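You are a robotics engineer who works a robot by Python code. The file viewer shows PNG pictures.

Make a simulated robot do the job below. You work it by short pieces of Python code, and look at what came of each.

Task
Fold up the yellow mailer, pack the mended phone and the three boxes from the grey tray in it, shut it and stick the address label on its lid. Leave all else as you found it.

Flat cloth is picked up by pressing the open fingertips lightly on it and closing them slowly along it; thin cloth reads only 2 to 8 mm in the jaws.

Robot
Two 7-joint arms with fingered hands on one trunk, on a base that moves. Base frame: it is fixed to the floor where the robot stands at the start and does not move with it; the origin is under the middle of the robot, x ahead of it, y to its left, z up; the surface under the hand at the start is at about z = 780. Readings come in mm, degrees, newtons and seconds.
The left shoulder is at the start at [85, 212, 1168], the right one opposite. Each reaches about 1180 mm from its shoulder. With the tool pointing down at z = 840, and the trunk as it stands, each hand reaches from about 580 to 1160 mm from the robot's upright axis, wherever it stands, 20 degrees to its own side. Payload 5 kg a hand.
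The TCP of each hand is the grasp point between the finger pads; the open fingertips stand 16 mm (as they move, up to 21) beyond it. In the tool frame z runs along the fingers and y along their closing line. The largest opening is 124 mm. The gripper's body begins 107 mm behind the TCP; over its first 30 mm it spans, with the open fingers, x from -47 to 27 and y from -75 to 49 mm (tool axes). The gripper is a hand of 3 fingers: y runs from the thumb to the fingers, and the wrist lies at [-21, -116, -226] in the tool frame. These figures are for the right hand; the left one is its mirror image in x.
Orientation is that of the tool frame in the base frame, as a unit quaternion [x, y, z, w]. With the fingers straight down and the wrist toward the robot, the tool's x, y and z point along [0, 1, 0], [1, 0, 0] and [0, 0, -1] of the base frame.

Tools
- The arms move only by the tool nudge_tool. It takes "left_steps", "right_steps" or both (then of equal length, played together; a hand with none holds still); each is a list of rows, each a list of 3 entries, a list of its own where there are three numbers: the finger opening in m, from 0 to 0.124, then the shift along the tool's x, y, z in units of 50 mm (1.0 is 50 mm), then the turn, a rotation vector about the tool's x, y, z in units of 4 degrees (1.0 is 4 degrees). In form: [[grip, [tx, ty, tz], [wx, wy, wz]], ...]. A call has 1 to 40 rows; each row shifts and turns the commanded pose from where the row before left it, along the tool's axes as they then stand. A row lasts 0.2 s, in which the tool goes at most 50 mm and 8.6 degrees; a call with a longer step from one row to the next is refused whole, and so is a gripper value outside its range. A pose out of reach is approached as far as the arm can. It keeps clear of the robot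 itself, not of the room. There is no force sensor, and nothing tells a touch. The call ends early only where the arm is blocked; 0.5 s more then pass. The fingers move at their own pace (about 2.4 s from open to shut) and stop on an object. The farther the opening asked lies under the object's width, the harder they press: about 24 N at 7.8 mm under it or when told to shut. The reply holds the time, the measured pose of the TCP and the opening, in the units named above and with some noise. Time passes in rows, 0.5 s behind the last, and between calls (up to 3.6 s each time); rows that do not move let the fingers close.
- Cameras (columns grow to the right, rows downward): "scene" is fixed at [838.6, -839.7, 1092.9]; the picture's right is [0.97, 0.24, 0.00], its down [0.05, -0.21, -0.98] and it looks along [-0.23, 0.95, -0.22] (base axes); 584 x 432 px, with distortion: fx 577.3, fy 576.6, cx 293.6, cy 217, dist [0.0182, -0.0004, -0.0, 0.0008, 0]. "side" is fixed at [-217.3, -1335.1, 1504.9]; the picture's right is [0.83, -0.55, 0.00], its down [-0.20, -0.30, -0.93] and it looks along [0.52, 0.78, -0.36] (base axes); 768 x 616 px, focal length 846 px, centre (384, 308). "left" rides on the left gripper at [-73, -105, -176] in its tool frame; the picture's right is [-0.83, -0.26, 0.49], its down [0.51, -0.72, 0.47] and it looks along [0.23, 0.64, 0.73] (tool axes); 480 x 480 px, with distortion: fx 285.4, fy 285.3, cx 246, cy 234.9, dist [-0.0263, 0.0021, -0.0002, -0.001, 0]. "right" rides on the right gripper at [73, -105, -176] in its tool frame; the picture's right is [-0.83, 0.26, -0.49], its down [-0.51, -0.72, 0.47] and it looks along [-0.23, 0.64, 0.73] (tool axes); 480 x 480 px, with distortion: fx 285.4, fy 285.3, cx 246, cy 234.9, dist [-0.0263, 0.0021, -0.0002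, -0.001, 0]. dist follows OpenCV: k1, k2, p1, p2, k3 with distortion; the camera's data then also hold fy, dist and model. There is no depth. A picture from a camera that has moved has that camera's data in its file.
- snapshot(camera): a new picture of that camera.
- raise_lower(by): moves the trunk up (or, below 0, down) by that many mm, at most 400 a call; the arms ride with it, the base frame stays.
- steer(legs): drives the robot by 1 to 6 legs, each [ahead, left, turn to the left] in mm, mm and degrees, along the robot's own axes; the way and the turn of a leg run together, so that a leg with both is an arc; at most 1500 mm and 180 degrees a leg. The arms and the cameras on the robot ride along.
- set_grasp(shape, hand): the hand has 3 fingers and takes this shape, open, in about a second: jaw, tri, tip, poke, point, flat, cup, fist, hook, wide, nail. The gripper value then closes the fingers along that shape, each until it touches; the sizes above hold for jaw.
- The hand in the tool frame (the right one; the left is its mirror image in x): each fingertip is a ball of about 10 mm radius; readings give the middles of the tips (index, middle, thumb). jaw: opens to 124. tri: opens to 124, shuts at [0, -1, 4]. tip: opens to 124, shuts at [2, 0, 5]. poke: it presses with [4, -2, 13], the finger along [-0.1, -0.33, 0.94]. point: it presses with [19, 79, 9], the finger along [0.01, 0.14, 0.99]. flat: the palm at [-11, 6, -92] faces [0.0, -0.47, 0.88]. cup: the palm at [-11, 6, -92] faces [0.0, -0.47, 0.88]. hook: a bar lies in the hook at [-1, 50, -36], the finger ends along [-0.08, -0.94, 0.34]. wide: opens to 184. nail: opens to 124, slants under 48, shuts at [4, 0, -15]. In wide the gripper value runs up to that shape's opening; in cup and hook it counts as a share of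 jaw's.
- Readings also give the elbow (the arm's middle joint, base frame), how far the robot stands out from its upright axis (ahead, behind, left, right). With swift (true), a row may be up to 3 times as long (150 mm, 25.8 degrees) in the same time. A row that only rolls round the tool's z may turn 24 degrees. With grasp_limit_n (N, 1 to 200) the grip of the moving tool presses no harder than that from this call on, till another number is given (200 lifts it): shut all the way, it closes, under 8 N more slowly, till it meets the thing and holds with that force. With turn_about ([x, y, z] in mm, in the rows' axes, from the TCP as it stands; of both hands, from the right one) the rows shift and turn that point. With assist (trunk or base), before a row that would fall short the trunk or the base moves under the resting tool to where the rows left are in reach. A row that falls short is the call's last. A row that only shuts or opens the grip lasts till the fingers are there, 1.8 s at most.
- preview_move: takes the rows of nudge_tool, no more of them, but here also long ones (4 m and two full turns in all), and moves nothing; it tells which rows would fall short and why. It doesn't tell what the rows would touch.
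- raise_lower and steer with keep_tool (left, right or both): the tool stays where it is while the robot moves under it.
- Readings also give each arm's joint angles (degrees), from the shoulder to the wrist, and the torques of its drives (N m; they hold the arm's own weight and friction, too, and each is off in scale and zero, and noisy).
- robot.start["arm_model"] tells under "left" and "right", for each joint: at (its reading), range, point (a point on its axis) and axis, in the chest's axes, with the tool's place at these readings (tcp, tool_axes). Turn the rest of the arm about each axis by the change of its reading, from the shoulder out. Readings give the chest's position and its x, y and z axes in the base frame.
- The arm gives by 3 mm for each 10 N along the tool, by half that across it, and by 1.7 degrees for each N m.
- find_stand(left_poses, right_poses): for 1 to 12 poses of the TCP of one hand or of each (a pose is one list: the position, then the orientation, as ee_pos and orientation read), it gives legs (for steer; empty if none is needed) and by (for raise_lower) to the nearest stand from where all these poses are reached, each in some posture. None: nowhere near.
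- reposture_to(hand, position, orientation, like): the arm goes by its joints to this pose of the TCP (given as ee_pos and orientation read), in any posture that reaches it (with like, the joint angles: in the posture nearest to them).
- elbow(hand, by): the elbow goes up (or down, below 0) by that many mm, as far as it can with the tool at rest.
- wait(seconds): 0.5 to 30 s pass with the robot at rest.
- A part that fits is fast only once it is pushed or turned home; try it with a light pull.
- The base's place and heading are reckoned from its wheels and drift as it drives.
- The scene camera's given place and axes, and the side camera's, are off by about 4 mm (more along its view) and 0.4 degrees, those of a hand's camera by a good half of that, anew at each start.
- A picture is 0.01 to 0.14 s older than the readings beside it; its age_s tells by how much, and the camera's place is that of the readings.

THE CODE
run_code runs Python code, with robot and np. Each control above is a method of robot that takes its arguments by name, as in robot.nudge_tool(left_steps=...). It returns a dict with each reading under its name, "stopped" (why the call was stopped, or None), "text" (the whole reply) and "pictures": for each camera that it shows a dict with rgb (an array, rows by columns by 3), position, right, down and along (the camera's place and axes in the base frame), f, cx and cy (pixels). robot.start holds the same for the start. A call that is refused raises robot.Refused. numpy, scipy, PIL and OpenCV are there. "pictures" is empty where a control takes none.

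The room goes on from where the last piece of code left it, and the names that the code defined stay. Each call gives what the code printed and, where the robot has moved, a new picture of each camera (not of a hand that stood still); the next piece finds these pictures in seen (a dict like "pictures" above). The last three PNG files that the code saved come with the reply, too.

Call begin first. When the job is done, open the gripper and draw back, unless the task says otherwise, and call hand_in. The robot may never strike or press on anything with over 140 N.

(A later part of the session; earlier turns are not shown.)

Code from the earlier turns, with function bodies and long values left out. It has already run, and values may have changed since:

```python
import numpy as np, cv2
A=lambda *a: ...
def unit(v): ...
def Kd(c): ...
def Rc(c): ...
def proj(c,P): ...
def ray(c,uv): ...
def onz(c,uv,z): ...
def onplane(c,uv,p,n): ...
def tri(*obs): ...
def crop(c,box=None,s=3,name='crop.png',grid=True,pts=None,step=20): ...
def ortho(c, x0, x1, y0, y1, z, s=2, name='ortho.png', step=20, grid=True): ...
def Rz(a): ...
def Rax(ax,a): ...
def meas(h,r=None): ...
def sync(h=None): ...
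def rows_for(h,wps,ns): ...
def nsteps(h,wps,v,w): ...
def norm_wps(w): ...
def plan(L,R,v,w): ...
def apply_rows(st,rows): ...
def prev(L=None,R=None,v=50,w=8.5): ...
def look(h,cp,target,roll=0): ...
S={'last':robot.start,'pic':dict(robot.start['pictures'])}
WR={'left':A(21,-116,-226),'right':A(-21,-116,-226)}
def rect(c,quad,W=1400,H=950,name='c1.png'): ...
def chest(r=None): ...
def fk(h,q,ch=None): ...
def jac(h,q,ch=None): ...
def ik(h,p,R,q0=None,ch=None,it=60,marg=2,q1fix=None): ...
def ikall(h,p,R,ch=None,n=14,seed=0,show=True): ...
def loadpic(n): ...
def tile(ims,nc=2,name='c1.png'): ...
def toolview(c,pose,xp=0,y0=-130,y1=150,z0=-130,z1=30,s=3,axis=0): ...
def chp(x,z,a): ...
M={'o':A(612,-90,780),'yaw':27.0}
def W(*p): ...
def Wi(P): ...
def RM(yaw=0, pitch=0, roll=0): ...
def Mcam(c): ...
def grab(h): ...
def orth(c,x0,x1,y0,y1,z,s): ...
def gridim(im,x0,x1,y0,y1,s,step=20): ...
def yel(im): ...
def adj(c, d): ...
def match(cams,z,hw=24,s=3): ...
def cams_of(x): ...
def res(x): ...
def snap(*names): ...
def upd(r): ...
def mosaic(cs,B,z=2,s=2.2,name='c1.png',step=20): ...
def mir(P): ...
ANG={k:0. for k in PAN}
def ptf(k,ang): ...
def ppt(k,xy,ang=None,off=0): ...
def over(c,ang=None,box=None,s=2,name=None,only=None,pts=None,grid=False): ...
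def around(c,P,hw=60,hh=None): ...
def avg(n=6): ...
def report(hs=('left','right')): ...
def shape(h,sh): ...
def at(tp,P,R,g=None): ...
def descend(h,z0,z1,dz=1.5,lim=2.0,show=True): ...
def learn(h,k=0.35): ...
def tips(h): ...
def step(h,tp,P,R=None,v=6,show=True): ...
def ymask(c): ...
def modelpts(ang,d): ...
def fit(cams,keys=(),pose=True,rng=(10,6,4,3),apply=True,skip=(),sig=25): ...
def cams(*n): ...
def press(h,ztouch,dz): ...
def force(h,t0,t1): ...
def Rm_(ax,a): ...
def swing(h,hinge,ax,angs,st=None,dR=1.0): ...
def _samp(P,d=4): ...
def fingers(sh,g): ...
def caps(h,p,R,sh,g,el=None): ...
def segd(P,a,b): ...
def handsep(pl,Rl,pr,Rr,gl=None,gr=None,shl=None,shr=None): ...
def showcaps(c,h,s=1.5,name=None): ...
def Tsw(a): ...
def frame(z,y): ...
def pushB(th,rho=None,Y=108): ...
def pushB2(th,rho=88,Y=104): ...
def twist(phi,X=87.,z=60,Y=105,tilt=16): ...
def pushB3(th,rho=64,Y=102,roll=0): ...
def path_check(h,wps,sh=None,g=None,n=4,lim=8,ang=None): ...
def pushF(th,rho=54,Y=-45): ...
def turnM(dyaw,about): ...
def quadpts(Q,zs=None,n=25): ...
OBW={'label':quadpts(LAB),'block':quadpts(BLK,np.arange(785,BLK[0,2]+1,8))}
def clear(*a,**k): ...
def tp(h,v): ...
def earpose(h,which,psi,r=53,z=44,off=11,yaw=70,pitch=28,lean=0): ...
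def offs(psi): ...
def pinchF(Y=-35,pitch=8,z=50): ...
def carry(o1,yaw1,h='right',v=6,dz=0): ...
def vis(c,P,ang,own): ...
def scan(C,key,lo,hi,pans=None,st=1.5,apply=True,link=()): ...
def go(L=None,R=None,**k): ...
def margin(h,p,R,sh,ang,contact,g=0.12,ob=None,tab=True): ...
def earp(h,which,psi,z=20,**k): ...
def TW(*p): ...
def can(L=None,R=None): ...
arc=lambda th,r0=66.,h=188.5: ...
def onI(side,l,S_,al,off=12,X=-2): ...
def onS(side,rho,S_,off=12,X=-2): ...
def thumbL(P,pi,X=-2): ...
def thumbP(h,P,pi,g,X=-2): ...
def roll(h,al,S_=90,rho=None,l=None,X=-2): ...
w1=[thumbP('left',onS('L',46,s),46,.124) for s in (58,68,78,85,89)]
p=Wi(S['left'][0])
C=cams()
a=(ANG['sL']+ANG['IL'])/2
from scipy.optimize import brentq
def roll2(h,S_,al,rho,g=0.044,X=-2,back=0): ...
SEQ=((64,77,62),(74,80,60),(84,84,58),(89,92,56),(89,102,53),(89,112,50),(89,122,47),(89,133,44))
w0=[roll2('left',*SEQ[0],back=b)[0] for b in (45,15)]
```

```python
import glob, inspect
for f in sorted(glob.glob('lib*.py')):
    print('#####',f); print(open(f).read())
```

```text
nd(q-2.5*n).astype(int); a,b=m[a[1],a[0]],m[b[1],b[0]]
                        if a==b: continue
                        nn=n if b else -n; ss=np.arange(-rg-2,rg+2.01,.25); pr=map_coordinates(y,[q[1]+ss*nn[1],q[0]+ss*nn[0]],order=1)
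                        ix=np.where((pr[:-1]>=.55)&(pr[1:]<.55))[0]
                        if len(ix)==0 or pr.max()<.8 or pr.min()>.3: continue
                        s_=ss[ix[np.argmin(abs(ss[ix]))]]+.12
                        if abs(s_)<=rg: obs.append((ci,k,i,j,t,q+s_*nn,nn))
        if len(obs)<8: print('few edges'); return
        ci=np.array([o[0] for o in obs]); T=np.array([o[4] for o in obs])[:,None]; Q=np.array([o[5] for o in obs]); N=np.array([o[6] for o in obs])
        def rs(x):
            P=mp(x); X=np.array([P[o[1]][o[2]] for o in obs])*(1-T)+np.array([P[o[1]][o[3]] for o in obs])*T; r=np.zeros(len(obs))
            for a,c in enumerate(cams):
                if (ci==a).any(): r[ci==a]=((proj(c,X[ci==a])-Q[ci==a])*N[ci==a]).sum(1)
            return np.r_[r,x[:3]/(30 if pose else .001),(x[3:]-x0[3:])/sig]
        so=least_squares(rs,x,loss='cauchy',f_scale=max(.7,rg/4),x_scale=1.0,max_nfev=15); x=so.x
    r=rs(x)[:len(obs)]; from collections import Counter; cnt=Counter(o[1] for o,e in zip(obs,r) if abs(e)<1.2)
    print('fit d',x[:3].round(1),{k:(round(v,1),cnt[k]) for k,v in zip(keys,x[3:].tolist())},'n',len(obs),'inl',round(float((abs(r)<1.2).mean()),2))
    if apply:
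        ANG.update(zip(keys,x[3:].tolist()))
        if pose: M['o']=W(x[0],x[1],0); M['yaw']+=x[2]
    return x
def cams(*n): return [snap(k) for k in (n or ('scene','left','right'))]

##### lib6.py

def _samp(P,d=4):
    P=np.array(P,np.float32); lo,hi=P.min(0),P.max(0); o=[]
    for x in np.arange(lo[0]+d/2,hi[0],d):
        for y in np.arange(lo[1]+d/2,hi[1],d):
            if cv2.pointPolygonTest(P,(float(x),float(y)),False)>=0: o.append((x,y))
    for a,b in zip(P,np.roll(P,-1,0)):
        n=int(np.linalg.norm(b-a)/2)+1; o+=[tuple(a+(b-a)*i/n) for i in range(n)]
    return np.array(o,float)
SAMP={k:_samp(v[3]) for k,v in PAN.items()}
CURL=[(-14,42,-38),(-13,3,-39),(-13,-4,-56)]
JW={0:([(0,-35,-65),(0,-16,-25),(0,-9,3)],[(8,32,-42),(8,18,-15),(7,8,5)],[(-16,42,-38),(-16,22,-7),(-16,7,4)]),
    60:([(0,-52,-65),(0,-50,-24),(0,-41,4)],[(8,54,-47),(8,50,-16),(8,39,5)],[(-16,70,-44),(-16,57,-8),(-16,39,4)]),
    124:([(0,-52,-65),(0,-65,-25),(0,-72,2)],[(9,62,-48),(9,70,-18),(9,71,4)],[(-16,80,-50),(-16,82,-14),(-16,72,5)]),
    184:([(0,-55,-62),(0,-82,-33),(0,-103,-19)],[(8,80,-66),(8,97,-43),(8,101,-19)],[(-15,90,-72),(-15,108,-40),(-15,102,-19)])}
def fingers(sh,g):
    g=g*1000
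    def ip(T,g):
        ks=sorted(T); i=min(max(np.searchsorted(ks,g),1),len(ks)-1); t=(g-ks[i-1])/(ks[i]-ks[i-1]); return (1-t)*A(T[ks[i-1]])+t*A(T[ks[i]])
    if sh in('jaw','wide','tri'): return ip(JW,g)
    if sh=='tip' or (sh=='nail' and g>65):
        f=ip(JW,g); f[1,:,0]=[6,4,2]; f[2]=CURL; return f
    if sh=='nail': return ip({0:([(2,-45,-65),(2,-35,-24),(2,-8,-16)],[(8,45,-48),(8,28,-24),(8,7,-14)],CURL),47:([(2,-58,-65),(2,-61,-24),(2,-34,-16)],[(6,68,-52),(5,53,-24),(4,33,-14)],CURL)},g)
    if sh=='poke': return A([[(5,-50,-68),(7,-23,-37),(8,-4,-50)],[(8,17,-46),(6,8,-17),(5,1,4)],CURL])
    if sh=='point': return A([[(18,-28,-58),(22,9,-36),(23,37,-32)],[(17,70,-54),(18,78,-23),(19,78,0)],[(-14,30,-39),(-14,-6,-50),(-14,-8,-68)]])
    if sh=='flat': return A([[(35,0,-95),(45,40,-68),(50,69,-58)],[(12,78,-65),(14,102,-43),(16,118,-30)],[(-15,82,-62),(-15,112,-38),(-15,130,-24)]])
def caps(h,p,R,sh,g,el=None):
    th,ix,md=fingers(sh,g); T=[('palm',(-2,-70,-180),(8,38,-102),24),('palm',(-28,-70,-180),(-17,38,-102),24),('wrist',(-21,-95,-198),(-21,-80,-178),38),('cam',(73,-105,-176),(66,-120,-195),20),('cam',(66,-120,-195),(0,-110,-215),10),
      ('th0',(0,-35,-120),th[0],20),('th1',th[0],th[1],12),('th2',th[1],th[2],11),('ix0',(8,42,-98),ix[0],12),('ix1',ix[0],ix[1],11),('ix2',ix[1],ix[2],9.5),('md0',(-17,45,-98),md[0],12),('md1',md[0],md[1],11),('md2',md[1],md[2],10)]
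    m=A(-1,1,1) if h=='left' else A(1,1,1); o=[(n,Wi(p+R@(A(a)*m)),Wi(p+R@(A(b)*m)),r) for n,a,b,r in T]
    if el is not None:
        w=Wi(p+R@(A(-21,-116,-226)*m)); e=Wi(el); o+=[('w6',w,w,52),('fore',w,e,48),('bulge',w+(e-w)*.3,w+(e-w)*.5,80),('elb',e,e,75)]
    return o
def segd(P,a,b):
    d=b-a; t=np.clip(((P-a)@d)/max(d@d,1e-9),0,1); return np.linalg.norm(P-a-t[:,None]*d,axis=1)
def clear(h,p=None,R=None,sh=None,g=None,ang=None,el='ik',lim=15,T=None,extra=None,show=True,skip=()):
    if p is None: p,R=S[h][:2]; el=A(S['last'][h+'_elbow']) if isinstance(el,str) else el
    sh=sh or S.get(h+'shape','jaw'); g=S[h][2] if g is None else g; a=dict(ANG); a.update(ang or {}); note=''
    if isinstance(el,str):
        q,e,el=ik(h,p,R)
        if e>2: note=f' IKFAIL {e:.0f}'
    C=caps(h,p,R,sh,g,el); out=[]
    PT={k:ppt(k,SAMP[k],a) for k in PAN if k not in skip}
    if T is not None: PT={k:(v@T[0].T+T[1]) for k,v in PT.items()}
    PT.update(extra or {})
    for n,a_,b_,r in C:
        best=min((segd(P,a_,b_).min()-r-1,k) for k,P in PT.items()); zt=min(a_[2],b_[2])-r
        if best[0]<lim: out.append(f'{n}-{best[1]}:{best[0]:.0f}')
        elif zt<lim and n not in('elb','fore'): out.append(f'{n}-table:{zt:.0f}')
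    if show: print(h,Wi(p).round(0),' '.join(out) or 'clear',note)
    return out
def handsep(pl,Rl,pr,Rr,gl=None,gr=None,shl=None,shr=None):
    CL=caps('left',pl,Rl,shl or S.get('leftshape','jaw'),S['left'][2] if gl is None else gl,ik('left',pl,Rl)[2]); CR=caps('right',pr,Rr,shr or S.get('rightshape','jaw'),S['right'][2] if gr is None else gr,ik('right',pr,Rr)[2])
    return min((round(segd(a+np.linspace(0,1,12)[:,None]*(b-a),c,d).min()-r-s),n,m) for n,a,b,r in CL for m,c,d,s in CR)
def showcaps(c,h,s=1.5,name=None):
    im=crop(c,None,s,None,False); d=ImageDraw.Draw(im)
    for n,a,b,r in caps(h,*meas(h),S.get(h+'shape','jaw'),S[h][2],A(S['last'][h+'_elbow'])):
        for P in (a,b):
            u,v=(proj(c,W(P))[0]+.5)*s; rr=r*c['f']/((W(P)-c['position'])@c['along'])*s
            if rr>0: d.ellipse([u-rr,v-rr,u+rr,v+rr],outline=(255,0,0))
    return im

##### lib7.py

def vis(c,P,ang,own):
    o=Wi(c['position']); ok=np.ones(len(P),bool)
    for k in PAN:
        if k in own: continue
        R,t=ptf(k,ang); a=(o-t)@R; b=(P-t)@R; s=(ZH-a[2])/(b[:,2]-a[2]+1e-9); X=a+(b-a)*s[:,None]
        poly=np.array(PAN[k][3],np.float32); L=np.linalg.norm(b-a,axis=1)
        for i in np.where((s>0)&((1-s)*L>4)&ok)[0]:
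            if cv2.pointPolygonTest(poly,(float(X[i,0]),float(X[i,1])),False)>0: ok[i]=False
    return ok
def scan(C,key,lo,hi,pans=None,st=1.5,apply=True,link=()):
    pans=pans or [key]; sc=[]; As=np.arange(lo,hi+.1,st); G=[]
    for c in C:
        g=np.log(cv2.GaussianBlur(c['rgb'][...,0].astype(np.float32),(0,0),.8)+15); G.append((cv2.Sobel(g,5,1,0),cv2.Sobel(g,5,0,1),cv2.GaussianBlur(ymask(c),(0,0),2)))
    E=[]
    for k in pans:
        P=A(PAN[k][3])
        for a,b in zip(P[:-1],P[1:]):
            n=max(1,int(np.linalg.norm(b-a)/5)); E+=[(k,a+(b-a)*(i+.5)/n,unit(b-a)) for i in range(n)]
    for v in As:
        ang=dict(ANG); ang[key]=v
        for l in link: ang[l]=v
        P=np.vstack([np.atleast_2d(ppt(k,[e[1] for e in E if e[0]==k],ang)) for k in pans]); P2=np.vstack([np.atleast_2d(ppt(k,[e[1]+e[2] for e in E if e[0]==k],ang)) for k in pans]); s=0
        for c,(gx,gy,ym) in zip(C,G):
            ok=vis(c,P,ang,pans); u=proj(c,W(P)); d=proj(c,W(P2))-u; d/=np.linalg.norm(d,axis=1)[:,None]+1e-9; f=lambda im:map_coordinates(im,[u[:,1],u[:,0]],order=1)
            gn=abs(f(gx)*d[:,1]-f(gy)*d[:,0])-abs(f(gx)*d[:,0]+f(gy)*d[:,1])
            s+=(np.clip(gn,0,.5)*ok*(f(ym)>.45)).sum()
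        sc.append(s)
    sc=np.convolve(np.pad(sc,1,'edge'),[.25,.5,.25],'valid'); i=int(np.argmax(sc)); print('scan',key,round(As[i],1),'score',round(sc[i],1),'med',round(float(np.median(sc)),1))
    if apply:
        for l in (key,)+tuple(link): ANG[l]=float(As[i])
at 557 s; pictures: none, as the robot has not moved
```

```python
import dis
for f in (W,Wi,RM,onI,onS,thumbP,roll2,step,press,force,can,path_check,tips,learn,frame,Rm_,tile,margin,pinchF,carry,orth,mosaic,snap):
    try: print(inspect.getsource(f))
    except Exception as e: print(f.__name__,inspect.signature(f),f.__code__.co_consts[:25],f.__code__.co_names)
print(SEQ); print(ANG); print(M)
C=cams()
tile([over(c,s=1.5) for c in C],'a.png') if 'name' in inspect.signature(tile).parameters else None
report()
```

```text
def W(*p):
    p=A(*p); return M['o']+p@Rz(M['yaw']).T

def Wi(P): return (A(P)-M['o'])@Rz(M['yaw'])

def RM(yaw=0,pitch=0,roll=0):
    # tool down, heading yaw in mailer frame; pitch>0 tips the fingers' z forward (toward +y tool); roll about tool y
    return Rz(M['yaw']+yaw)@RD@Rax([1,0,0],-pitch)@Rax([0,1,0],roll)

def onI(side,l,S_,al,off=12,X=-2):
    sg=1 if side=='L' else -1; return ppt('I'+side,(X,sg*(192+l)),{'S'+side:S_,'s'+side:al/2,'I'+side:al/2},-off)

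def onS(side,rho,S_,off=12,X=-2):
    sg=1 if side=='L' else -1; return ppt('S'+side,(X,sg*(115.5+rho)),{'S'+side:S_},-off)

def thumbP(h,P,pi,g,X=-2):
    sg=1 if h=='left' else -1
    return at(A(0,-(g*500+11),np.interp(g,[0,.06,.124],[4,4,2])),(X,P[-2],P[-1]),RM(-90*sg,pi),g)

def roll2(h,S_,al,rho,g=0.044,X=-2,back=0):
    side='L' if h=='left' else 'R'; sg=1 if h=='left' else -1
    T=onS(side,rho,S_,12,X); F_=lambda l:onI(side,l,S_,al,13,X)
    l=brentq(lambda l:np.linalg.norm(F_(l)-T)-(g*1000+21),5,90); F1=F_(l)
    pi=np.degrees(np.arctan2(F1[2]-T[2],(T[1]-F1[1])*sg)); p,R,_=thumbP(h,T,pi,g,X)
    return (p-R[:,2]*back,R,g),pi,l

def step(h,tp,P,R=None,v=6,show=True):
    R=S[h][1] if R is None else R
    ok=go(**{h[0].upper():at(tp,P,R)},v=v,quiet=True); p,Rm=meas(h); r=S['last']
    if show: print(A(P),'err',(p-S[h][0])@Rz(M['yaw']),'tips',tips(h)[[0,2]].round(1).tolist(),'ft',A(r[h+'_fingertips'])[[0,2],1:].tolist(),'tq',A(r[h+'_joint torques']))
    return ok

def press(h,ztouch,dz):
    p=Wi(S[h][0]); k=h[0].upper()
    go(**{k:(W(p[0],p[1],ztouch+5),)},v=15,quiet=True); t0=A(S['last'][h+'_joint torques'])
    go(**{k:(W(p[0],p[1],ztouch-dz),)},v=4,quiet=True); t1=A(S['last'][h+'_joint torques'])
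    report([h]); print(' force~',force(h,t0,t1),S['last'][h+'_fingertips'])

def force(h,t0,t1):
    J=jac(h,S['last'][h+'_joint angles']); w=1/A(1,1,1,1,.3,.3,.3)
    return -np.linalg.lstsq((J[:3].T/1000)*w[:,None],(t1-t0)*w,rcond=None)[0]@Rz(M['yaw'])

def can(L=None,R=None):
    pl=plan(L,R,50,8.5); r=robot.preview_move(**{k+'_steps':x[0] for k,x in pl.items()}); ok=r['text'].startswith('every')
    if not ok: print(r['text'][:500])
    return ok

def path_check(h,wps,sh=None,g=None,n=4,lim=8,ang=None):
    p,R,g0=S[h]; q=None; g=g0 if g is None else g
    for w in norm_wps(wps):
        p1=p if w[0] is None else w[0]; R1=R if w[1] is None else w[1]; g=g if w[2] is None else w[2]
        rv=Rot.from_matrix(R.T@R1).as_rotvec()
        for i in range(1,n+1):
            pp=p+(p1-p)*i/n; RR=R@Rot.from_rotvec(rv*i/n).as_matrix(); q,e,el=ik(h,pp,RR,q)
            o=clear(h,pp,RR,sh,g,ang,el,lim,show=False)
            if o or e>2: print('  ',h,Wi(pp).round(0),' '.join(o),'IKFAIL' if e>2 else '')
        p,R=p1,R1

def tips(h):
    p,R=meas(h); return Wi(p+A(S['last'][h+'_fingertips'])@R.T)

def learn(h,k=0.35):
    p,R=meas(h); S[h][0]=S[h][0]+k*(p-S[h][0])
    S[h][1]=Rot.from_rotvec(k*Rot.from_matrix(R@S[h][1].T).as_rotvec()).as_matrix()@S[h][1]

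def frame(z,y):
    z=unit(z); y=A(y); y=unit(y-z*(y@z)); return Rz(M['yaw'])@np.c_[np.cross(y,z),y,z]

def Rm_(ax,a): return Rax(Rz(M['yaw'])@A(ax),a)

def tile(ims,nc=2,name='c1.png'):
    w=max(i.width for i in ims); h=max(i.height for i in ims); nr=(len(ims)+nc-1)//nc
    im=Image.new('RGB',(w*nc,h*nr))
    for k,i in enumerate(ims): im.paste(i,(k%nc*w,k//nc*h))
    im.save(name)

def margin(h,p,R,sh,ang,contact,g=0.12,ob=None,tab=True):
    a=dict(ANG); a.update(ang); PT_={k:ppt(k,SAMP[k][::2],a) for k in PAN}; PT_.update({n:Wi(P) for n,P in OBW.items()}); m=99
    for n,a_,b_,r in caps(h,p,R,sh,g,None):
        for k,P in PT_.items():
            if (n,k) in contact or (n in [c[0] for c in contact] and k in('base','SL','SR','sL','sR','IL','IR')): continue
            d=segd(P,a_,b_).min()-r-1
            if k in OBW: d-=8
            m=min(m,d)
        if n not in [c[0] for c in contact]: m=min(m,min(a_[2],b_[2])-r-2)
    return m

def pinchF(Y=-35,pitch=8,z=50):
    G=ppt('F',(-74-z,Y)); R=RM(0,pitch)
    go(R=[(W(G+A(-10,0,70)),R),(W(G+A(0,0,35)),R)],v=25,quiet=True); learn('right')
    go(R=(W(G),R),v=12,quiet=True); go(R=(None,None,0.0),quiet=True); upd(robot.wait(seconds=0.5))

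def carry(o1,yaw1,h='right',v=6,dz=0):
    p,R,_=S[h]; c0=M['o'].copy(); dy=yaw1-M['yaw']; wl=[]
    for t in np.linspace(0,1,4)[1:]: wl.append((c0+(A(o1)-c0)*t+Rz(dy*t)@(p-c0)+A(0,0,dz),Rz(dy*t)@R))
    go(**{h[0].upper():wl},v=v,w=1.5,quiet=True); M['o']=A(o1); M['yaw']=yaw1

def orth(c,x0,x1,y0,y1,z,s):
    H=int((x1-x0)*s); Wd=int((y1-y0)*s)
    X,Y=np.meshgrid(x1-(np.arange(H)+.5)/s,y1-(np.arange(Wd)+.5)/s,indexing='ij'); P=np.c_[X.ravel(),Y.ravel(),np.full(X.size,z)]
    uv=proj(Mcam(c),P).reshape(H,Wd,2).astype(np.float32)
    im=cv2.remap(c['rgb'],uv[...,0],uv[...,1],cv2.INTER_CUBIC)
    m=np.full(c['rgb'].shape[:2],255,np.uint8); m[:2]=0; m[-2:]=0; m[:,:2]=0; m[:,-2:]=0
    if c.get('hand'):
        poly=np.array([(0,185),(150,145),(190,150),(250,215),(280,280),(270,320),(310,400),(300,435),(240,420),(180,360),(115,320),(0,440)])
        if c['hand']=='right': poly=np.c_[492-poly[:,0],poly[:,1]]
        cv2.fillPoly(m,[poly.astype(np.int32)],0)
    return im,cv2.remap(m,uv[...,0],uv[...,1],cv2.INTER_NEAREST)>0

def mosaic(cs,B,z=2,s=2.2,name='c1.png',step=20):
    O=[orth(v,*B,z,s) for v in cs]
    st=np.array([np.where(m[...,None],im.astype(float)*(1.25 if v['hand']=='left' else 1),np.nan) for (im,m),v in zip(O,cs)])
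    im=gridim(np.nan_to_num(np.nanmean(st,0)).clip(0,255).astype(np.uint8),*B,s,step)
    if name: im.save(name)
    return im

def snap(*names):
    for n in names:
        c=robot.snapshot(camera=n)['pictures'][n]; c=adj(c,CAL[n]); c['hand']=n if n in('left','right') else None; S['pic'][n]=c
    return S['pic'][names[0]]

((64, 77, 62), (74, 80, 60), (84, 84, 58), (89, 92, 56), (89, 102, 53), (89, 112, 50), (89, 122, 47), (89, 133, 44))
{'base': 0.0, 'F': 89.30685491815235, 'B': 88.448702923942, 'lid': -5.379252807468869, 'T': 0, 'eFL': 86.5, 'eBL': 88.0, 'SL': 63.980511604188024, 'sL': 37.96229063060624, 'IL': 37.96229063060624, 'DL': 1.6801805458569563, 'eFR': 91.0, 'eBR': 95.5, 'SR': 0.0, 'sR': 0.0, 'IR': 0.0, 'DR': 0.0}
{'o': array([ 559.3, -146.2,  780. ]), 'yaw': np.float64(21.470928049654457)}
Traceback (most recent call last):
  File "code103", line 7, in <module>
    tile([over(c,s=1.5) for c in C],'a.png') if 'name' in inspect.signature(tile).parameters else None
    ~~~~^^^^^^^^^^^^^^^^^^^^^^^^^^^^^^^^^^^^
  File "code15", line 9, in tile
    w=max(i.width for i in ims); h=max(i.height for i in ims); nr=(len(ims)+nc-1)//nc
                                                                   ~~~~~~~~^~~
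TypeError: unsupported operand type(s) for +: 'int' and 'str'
at 557 s; pictures: none, as the robot has not moved
```

```python
tile([over(c,s=1.5) for c in C]+[crop(snap('side'),(250,150,700,500),1.9,None,False)],2,'a.png')
report()
```

```text
left p [ -2.  121.7 163. ] err [ 0.4 -0.5 -0.5] rot [ 0.  0. -0.] g 45.4 tips [[-11.0, 93.0, 174.0], [14.0, 92.0, 175.0], [-2.0, 149.0, 145.0]] elb [-385.  499.  234.] q [ 50.  39. -35.  96. -70.  72. 112.]
right p [  2.4 -64.   19.1] err [0.9 0.3 8.1] rot [ 0.4 -0.  -0.1] g 5.7 tips [[14.0, -54.0, 14.0], [16.0, -78.0, 14.0], [-11.0, -66.0, 15.0]] elb [-401. -419.  129.] q [ 30.  28. -34. 117.   8. -80.  40.]
at 557 s; pictures: a.png
```

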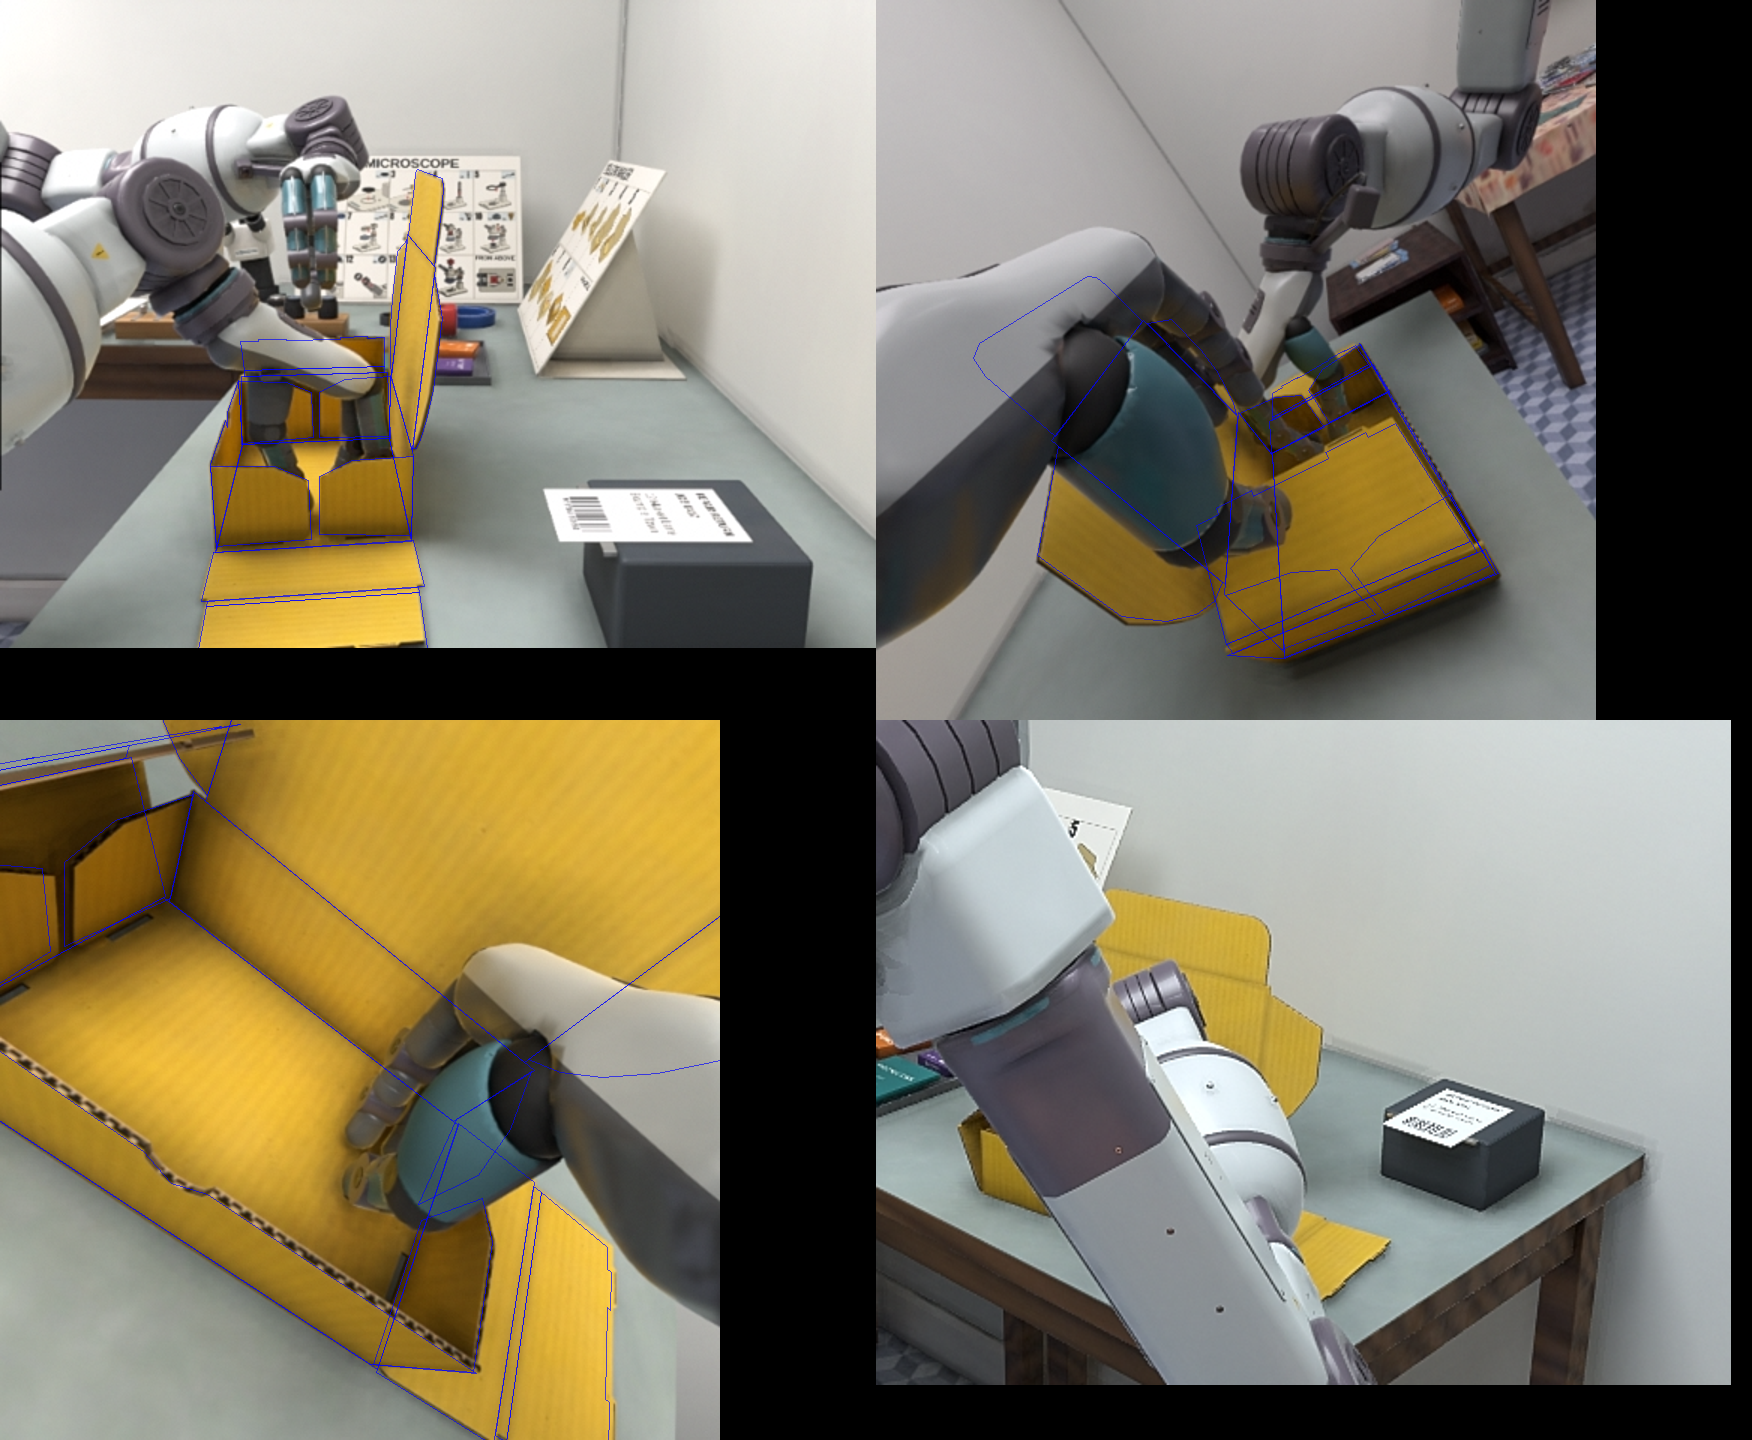

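```python
for w in w0: print(Wi(w[0]).round(0),w[2])
for s in SEQ:
    w,pi,l=roll2('left',*s); print(s,Wi(w[0]).round(0),round(pi),round(l),'wrist',Wi(w[0]+w[1]@A(21,-116,-226)).round(0))
    clear('left',w[0],w[1],'jaw',0.044,{'SL':s[0],'sL':s[1]/2,'IL':s[1]/2},extra={n:Wi(P) for n,P in OBW.items()})
path_check('left',w0)
print(can(L=list(w0)+[roll2('left',*s)[0] for s in SEQ]))
```

```text
[ -2. 178. 120.] 0.044
[ -2. 153.  90.] 0.044
(64, 77, 62) [ -2. 140.  82.] 59 42 wrist [ 19. 393. 100.]
left [ -2. 140.  82.] th2-SL:-0 ix2-IL:1 md2-IL:2 
(74, 80, 60) [ -2. 125.  83.] 48 41 wrist [ 19. 371. 146.]
left [ -2. 125.  83.] th2-SL:-0 ix2-IL:1 md2-IL:2 
(84, 84, 58) [ -2. 110.  81.] 37 40 wrist [ 19. 339. 190.]
left [ -2. 110.  81.] th2-SL:-0 ix2-IL:1 md2-IL:1 
(89, 92, 56) [ -2. 101.  76.] 28 40 wrist [ 19. 311. 220.]
left [ -2. 101.  76.] th2-SL:-0 ix2-IL:1 md2-IL:1 
(89, 102, 53) [ -2. 100.  71.] 24 41 wrist [ 19. 297. 231.]
left [ -2. 100.  71.] th2-SL:-0 ix2-IL:1 md2-IL:1 
(89, 112, 50) [-2. 98. 65.] 19 42 wrist [ 19. 280. 242.]
left [-2. 98. 65.] th2-SL:-0 ix2-IL:1 md2-IL:1 
(89, 122, 47) [-2. 97. 59.] 12 46 wrist [ 19. 258. 255.]
left [-2. 97. 59.] th1-SL:13 th2-SL:-0 ix2-IL:1 md2-IL:1 
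(89, 133, 44) [-2. 96. 51.] 3 51 wrist [ 19. 225. 270.]
left [-2. 96. 51.] th1-SL:8 th2-SL:-0 ix2-IL:1 md2-IL:1 
True
at 557 s; pictures: scene, side
```

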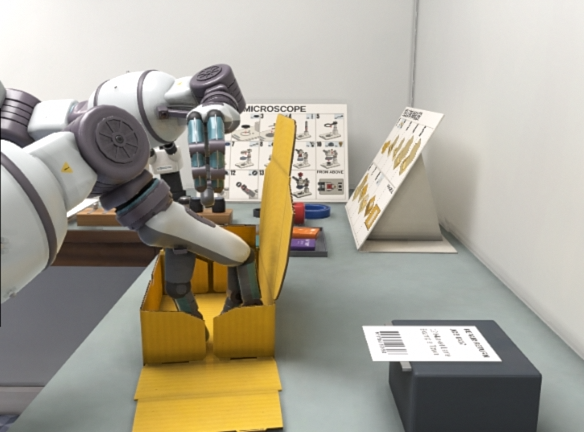

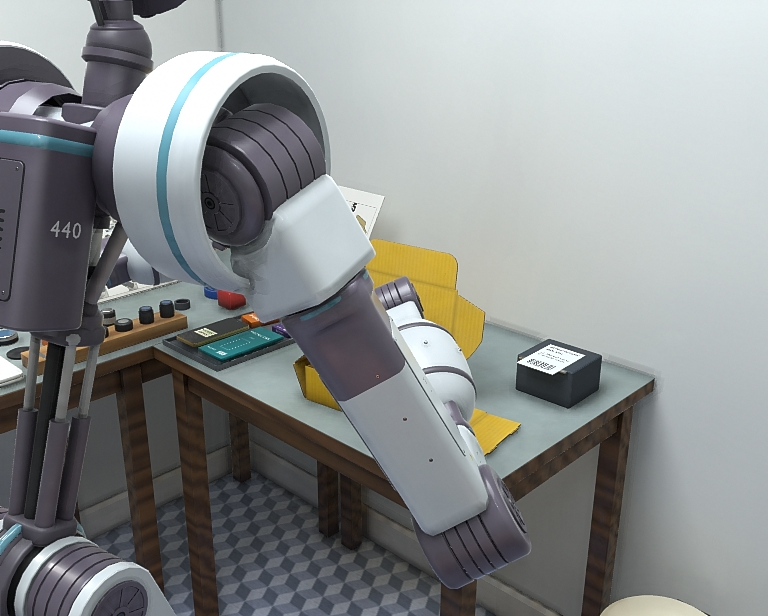

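```python
go(L=w0[0],v=20,w=4)
go(L=w0[1],v=10,w=4)
C=cams()
tile([over(c,s=1.5) for c in C]+[crop(snap('side'),(130,200,500,480),2.2,None,False)],2,'a.png')
```

```text
left p [ -1.9 179.  120.6] err [0.1 0.8 0.5] rot [-0.  -0.1  0. ] g 45.4 tips [[-11.0, 159.0, 144.0], [14.0, 158.0, 145.0], [-2.0, 194.0, 91.0]] elb [-419.  457.  178.] q [ 40.  32. -24.  77. -47.  84.  88.]
left p [ -2.3 151.8  89.3] err [-0.3 -0.8 -0.2] rot [ 0.1 -0.   0.1] g 45.4 tips [[-12.0, 132.0, 113.0], [14.0, 131.0, 114.0], [-2.0, 167.0, 60.0]] elb [-418.  436.  166.] q [ 40.  30. -24.  75. -49.  84.  86.]
at 560 s; pictures: scene, left, side, a.png
```

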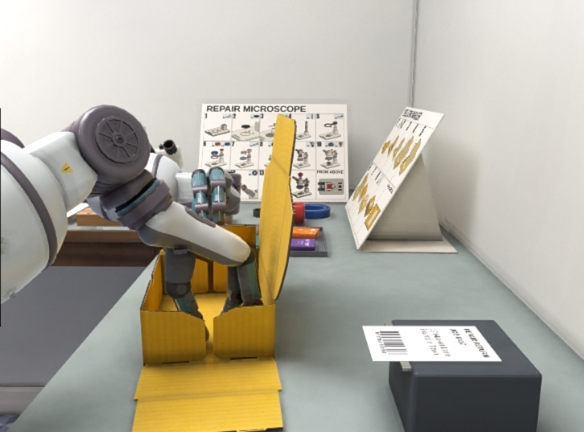

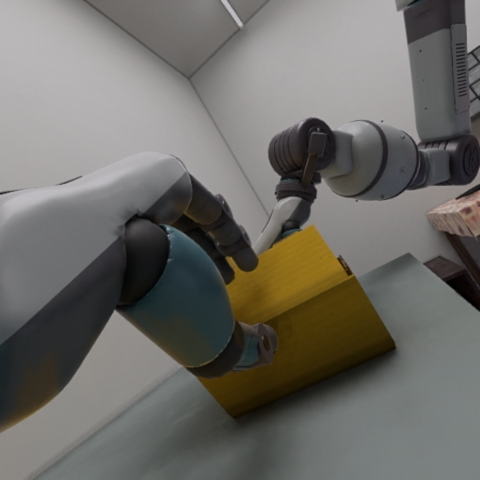

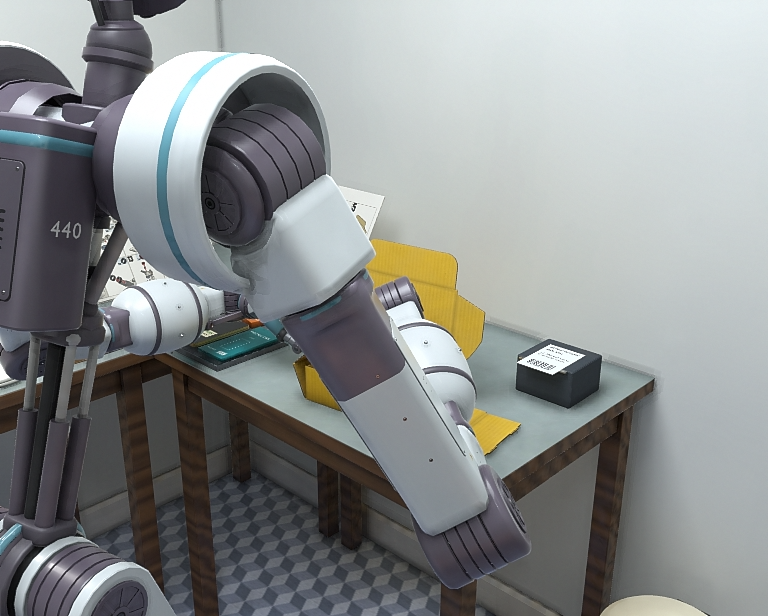

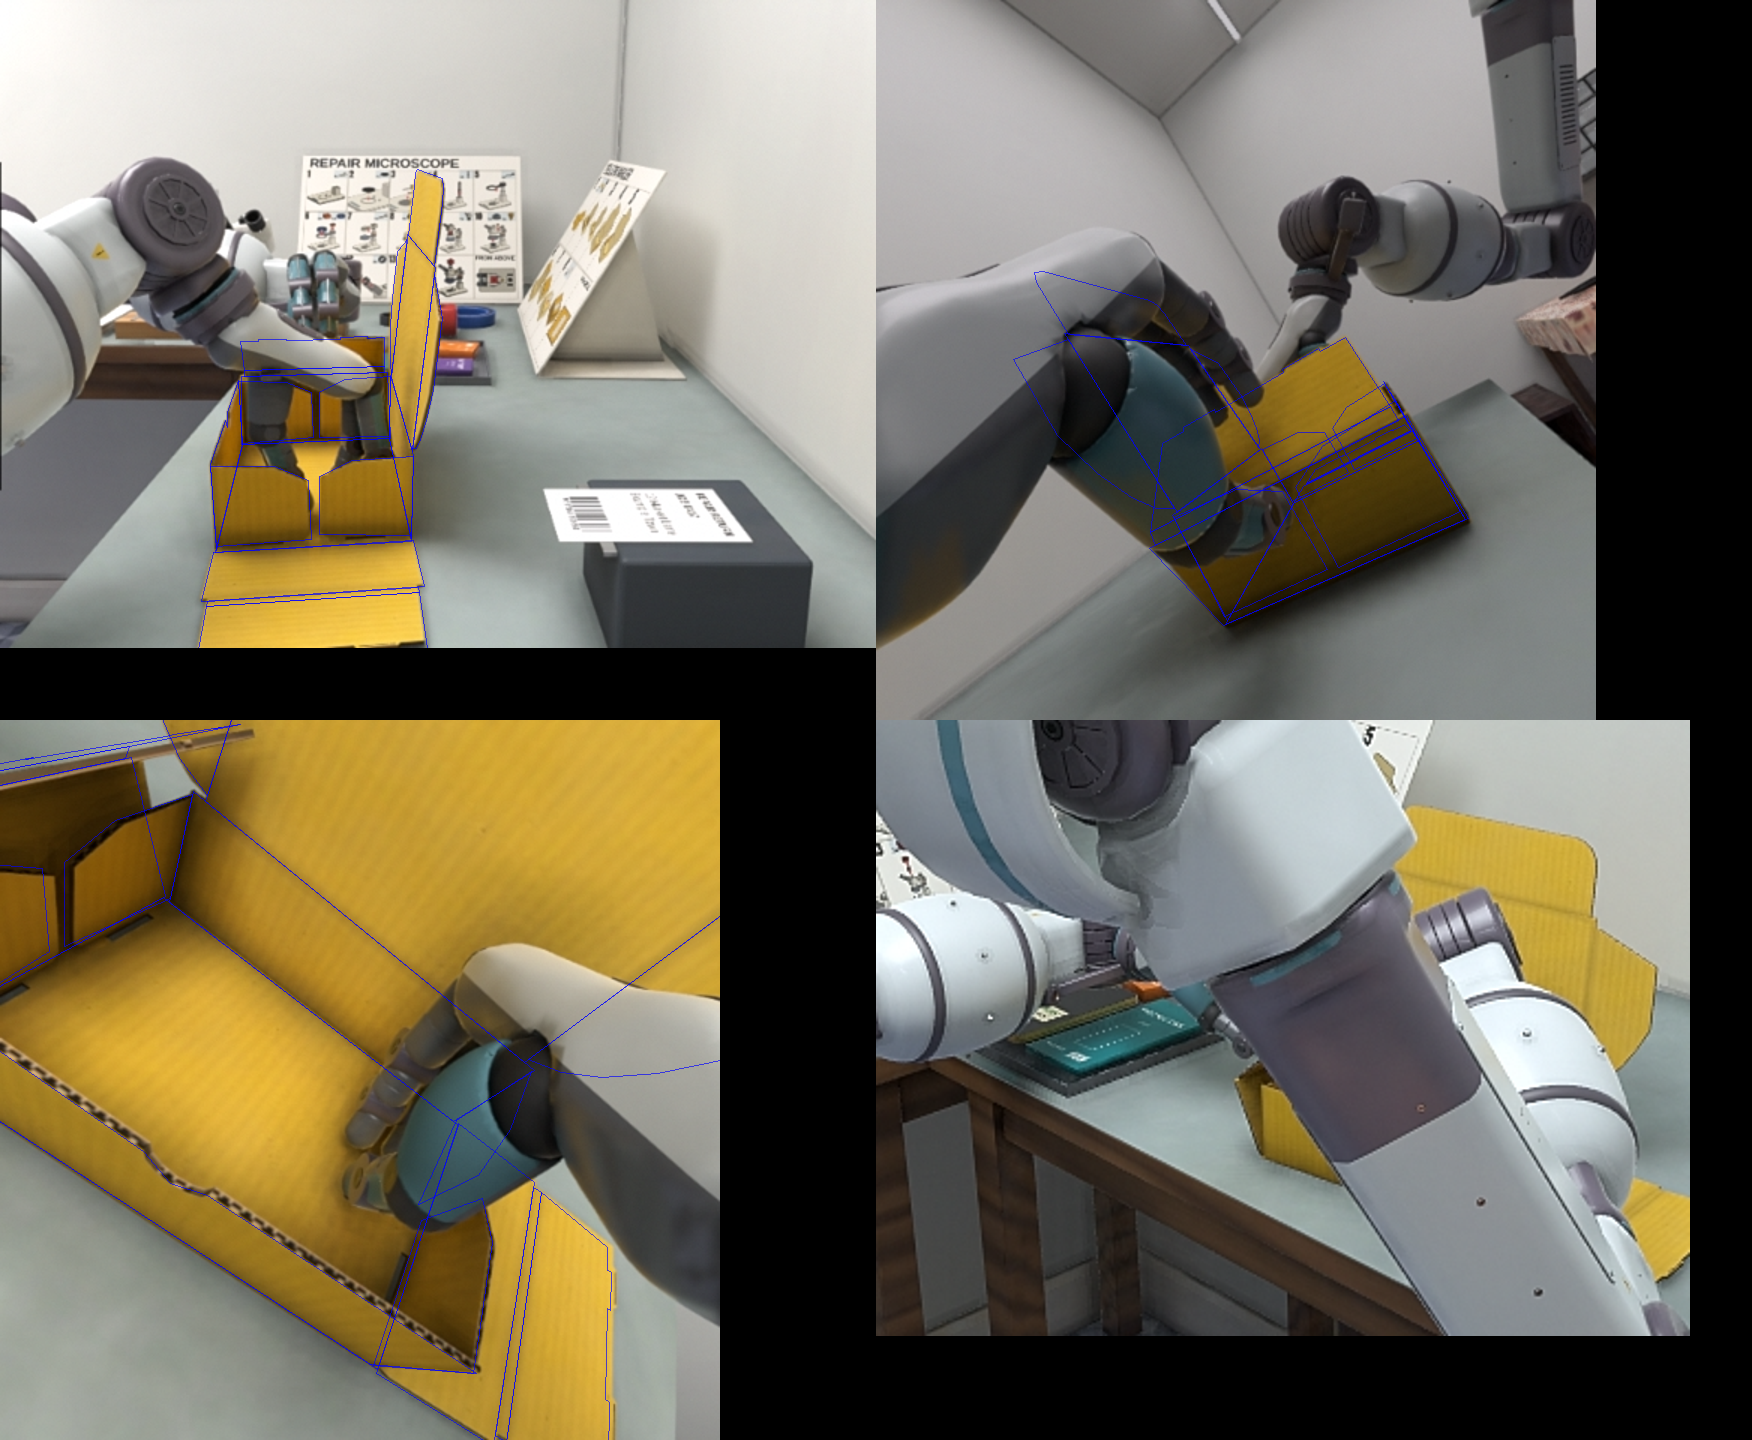

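```python
go(L=[roll2('left',*s)[0] for s in SEQ[:5]],v=5,w=3)
ANG.update(SL=89,sL=51,IL=51)
C=cams()
tile([over(c,s=1.5) for c in C],2,'a.png')
```

```text
left p [ -2.3 100.6  72.4] err [-0.3  0.8  1.7] rot [-0.1  0.1  0.1] g 44.2 tips [[-12.0, 71.0, 80.0], [14.0, 69.0, 81.0], [-2.0, 129.0, 57.0]] elb [-385.  479.  213.] q [ 48.  36. -40.  92. -78.  69. 109.]
at 564 s; pictures: scene, right, left, side, a.png
```

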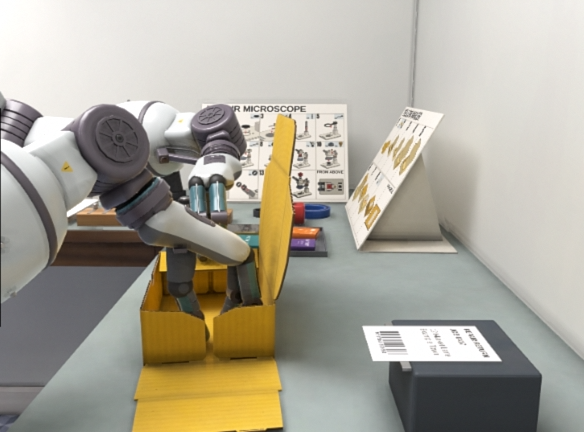

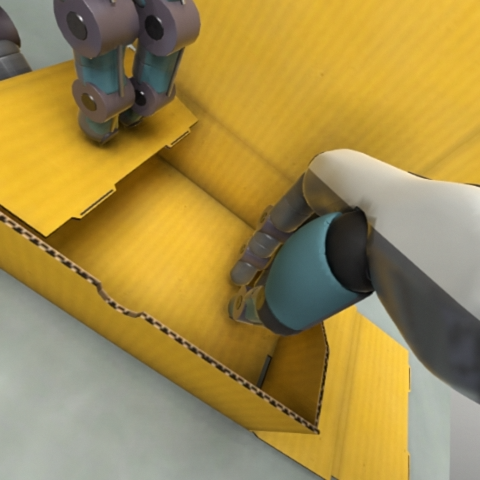

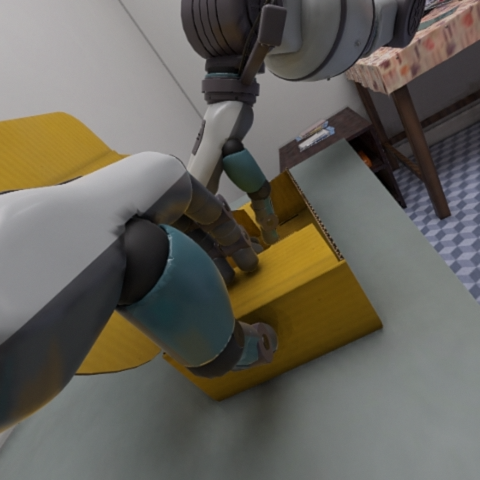

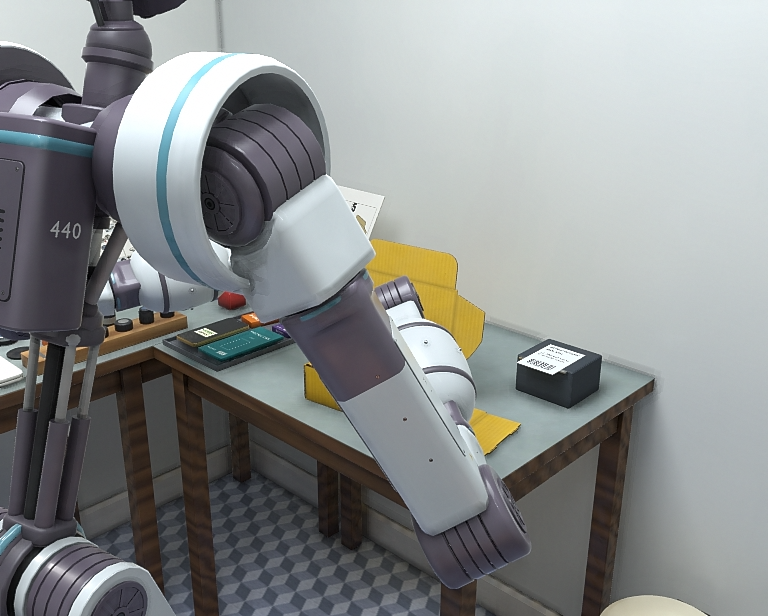

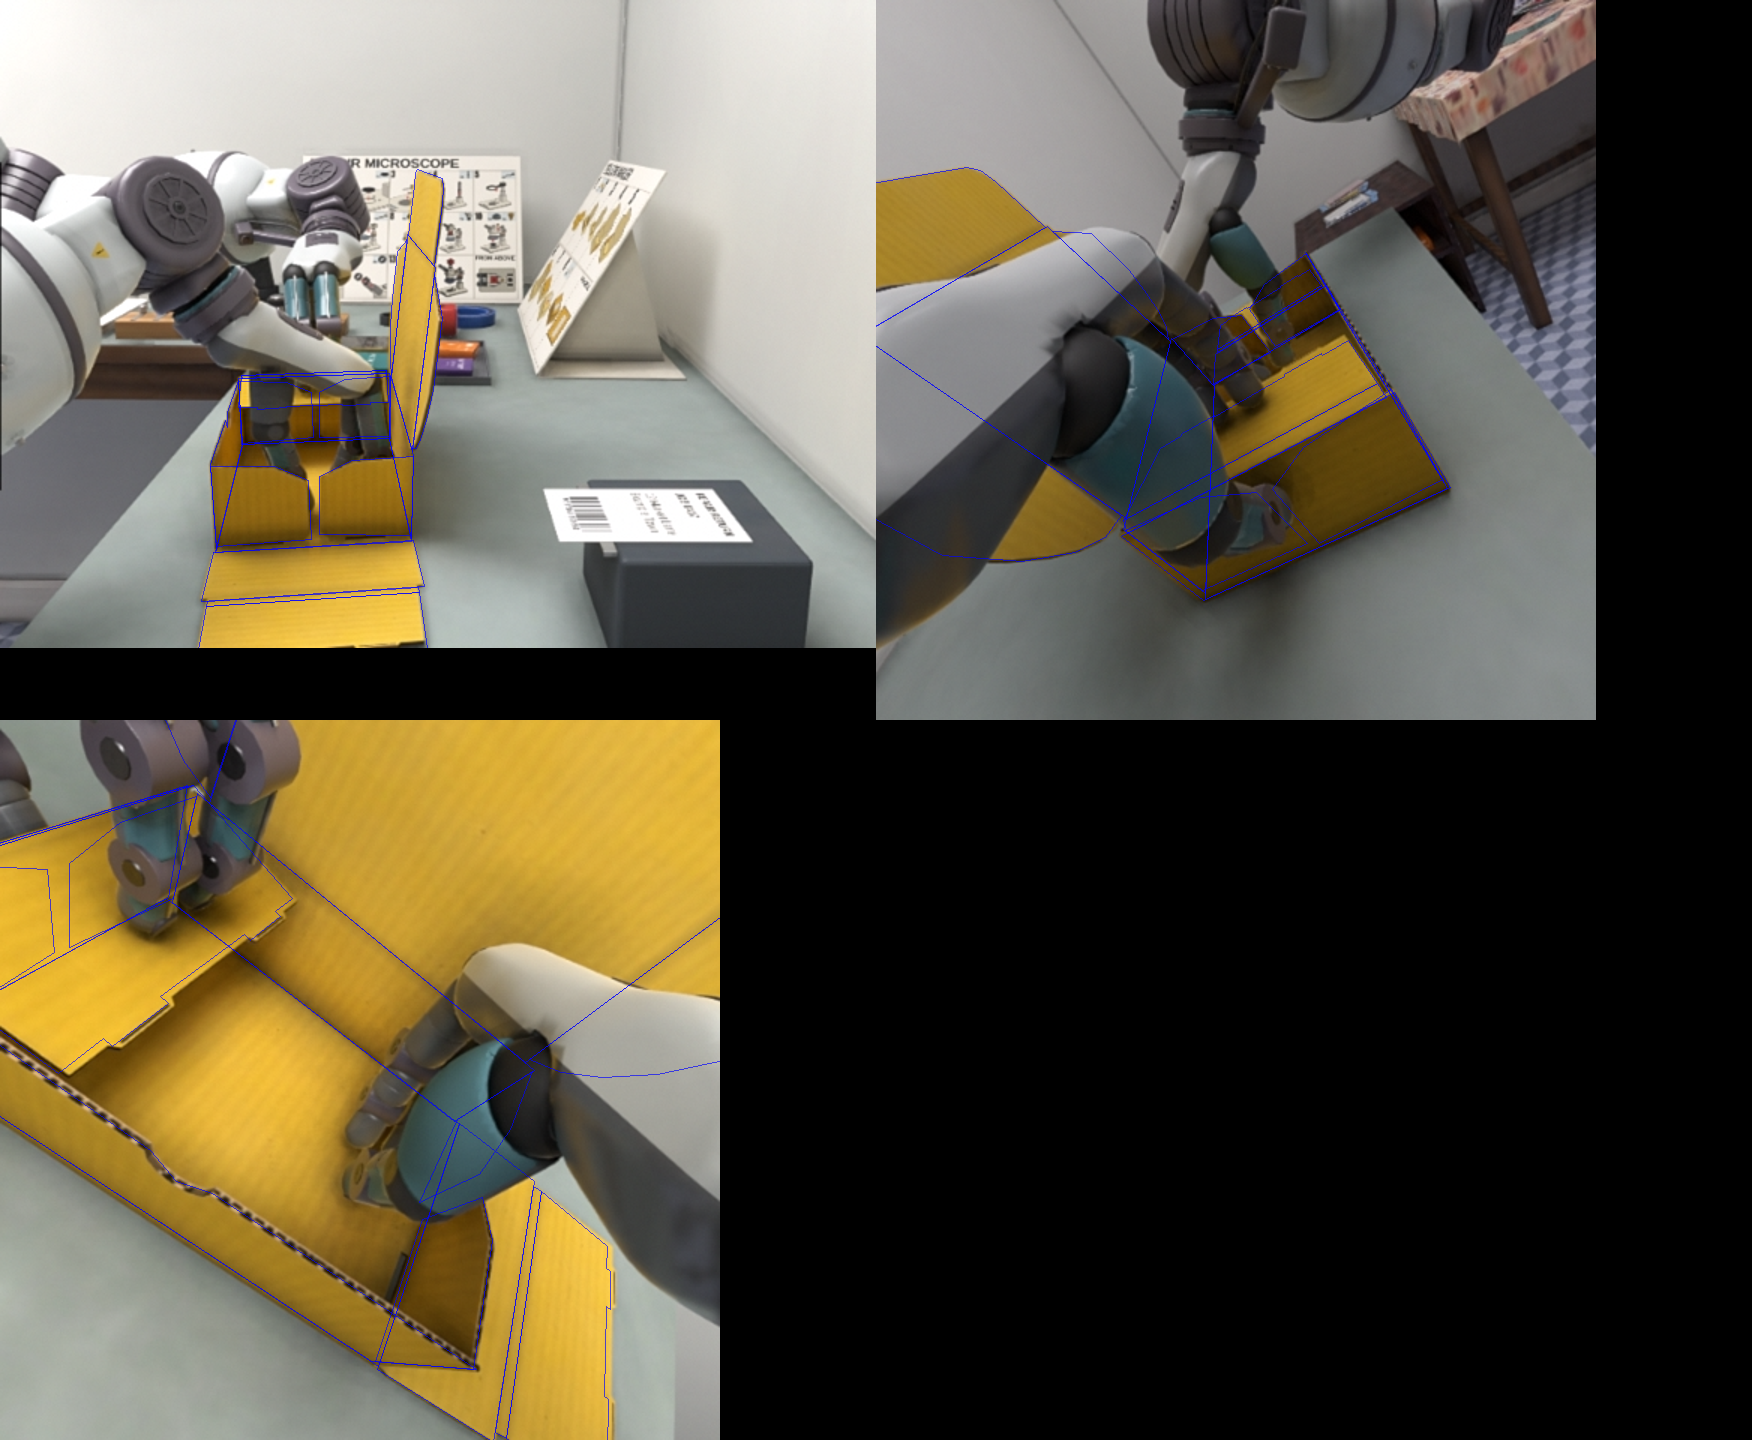

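```python
go(L=[roll2('left',*s)[0] for s in SEQ[5:]],v=4,w=3)
ANG.update(SL=89,sL=66.5,IL=66.5)
C=cams()
tile([over(c,s=1.5,only=['base','SL','sL','IL']) for c in C],2,'a.png')
print(S['last']['left_fingertips'],S['last']['left_joint torques'])
```

```text
left p [-2.6 97.3 51.3] err [-0.6  1.7  0.6] rot [0.  0.3 0.1] g 45.6 tips [[-12.0, 66.0, 48.0], [14.0, 65.0, 50.0], [-3.0, 130.0, 47.0]] elb [-343.  474.  240.] q [ 56.  36. -50.  97. -97.  72. 125.]
[[-9.3, 30.6, 5.0], [16.1, 32.4, 3.6], [-0.1, -32.6, 2.5]] [28.78, 8.45, 13.98, 8.14, 0.36, -0.85, -1.03]
at 566 s; pictures: scene, right, left, side, a.png
```

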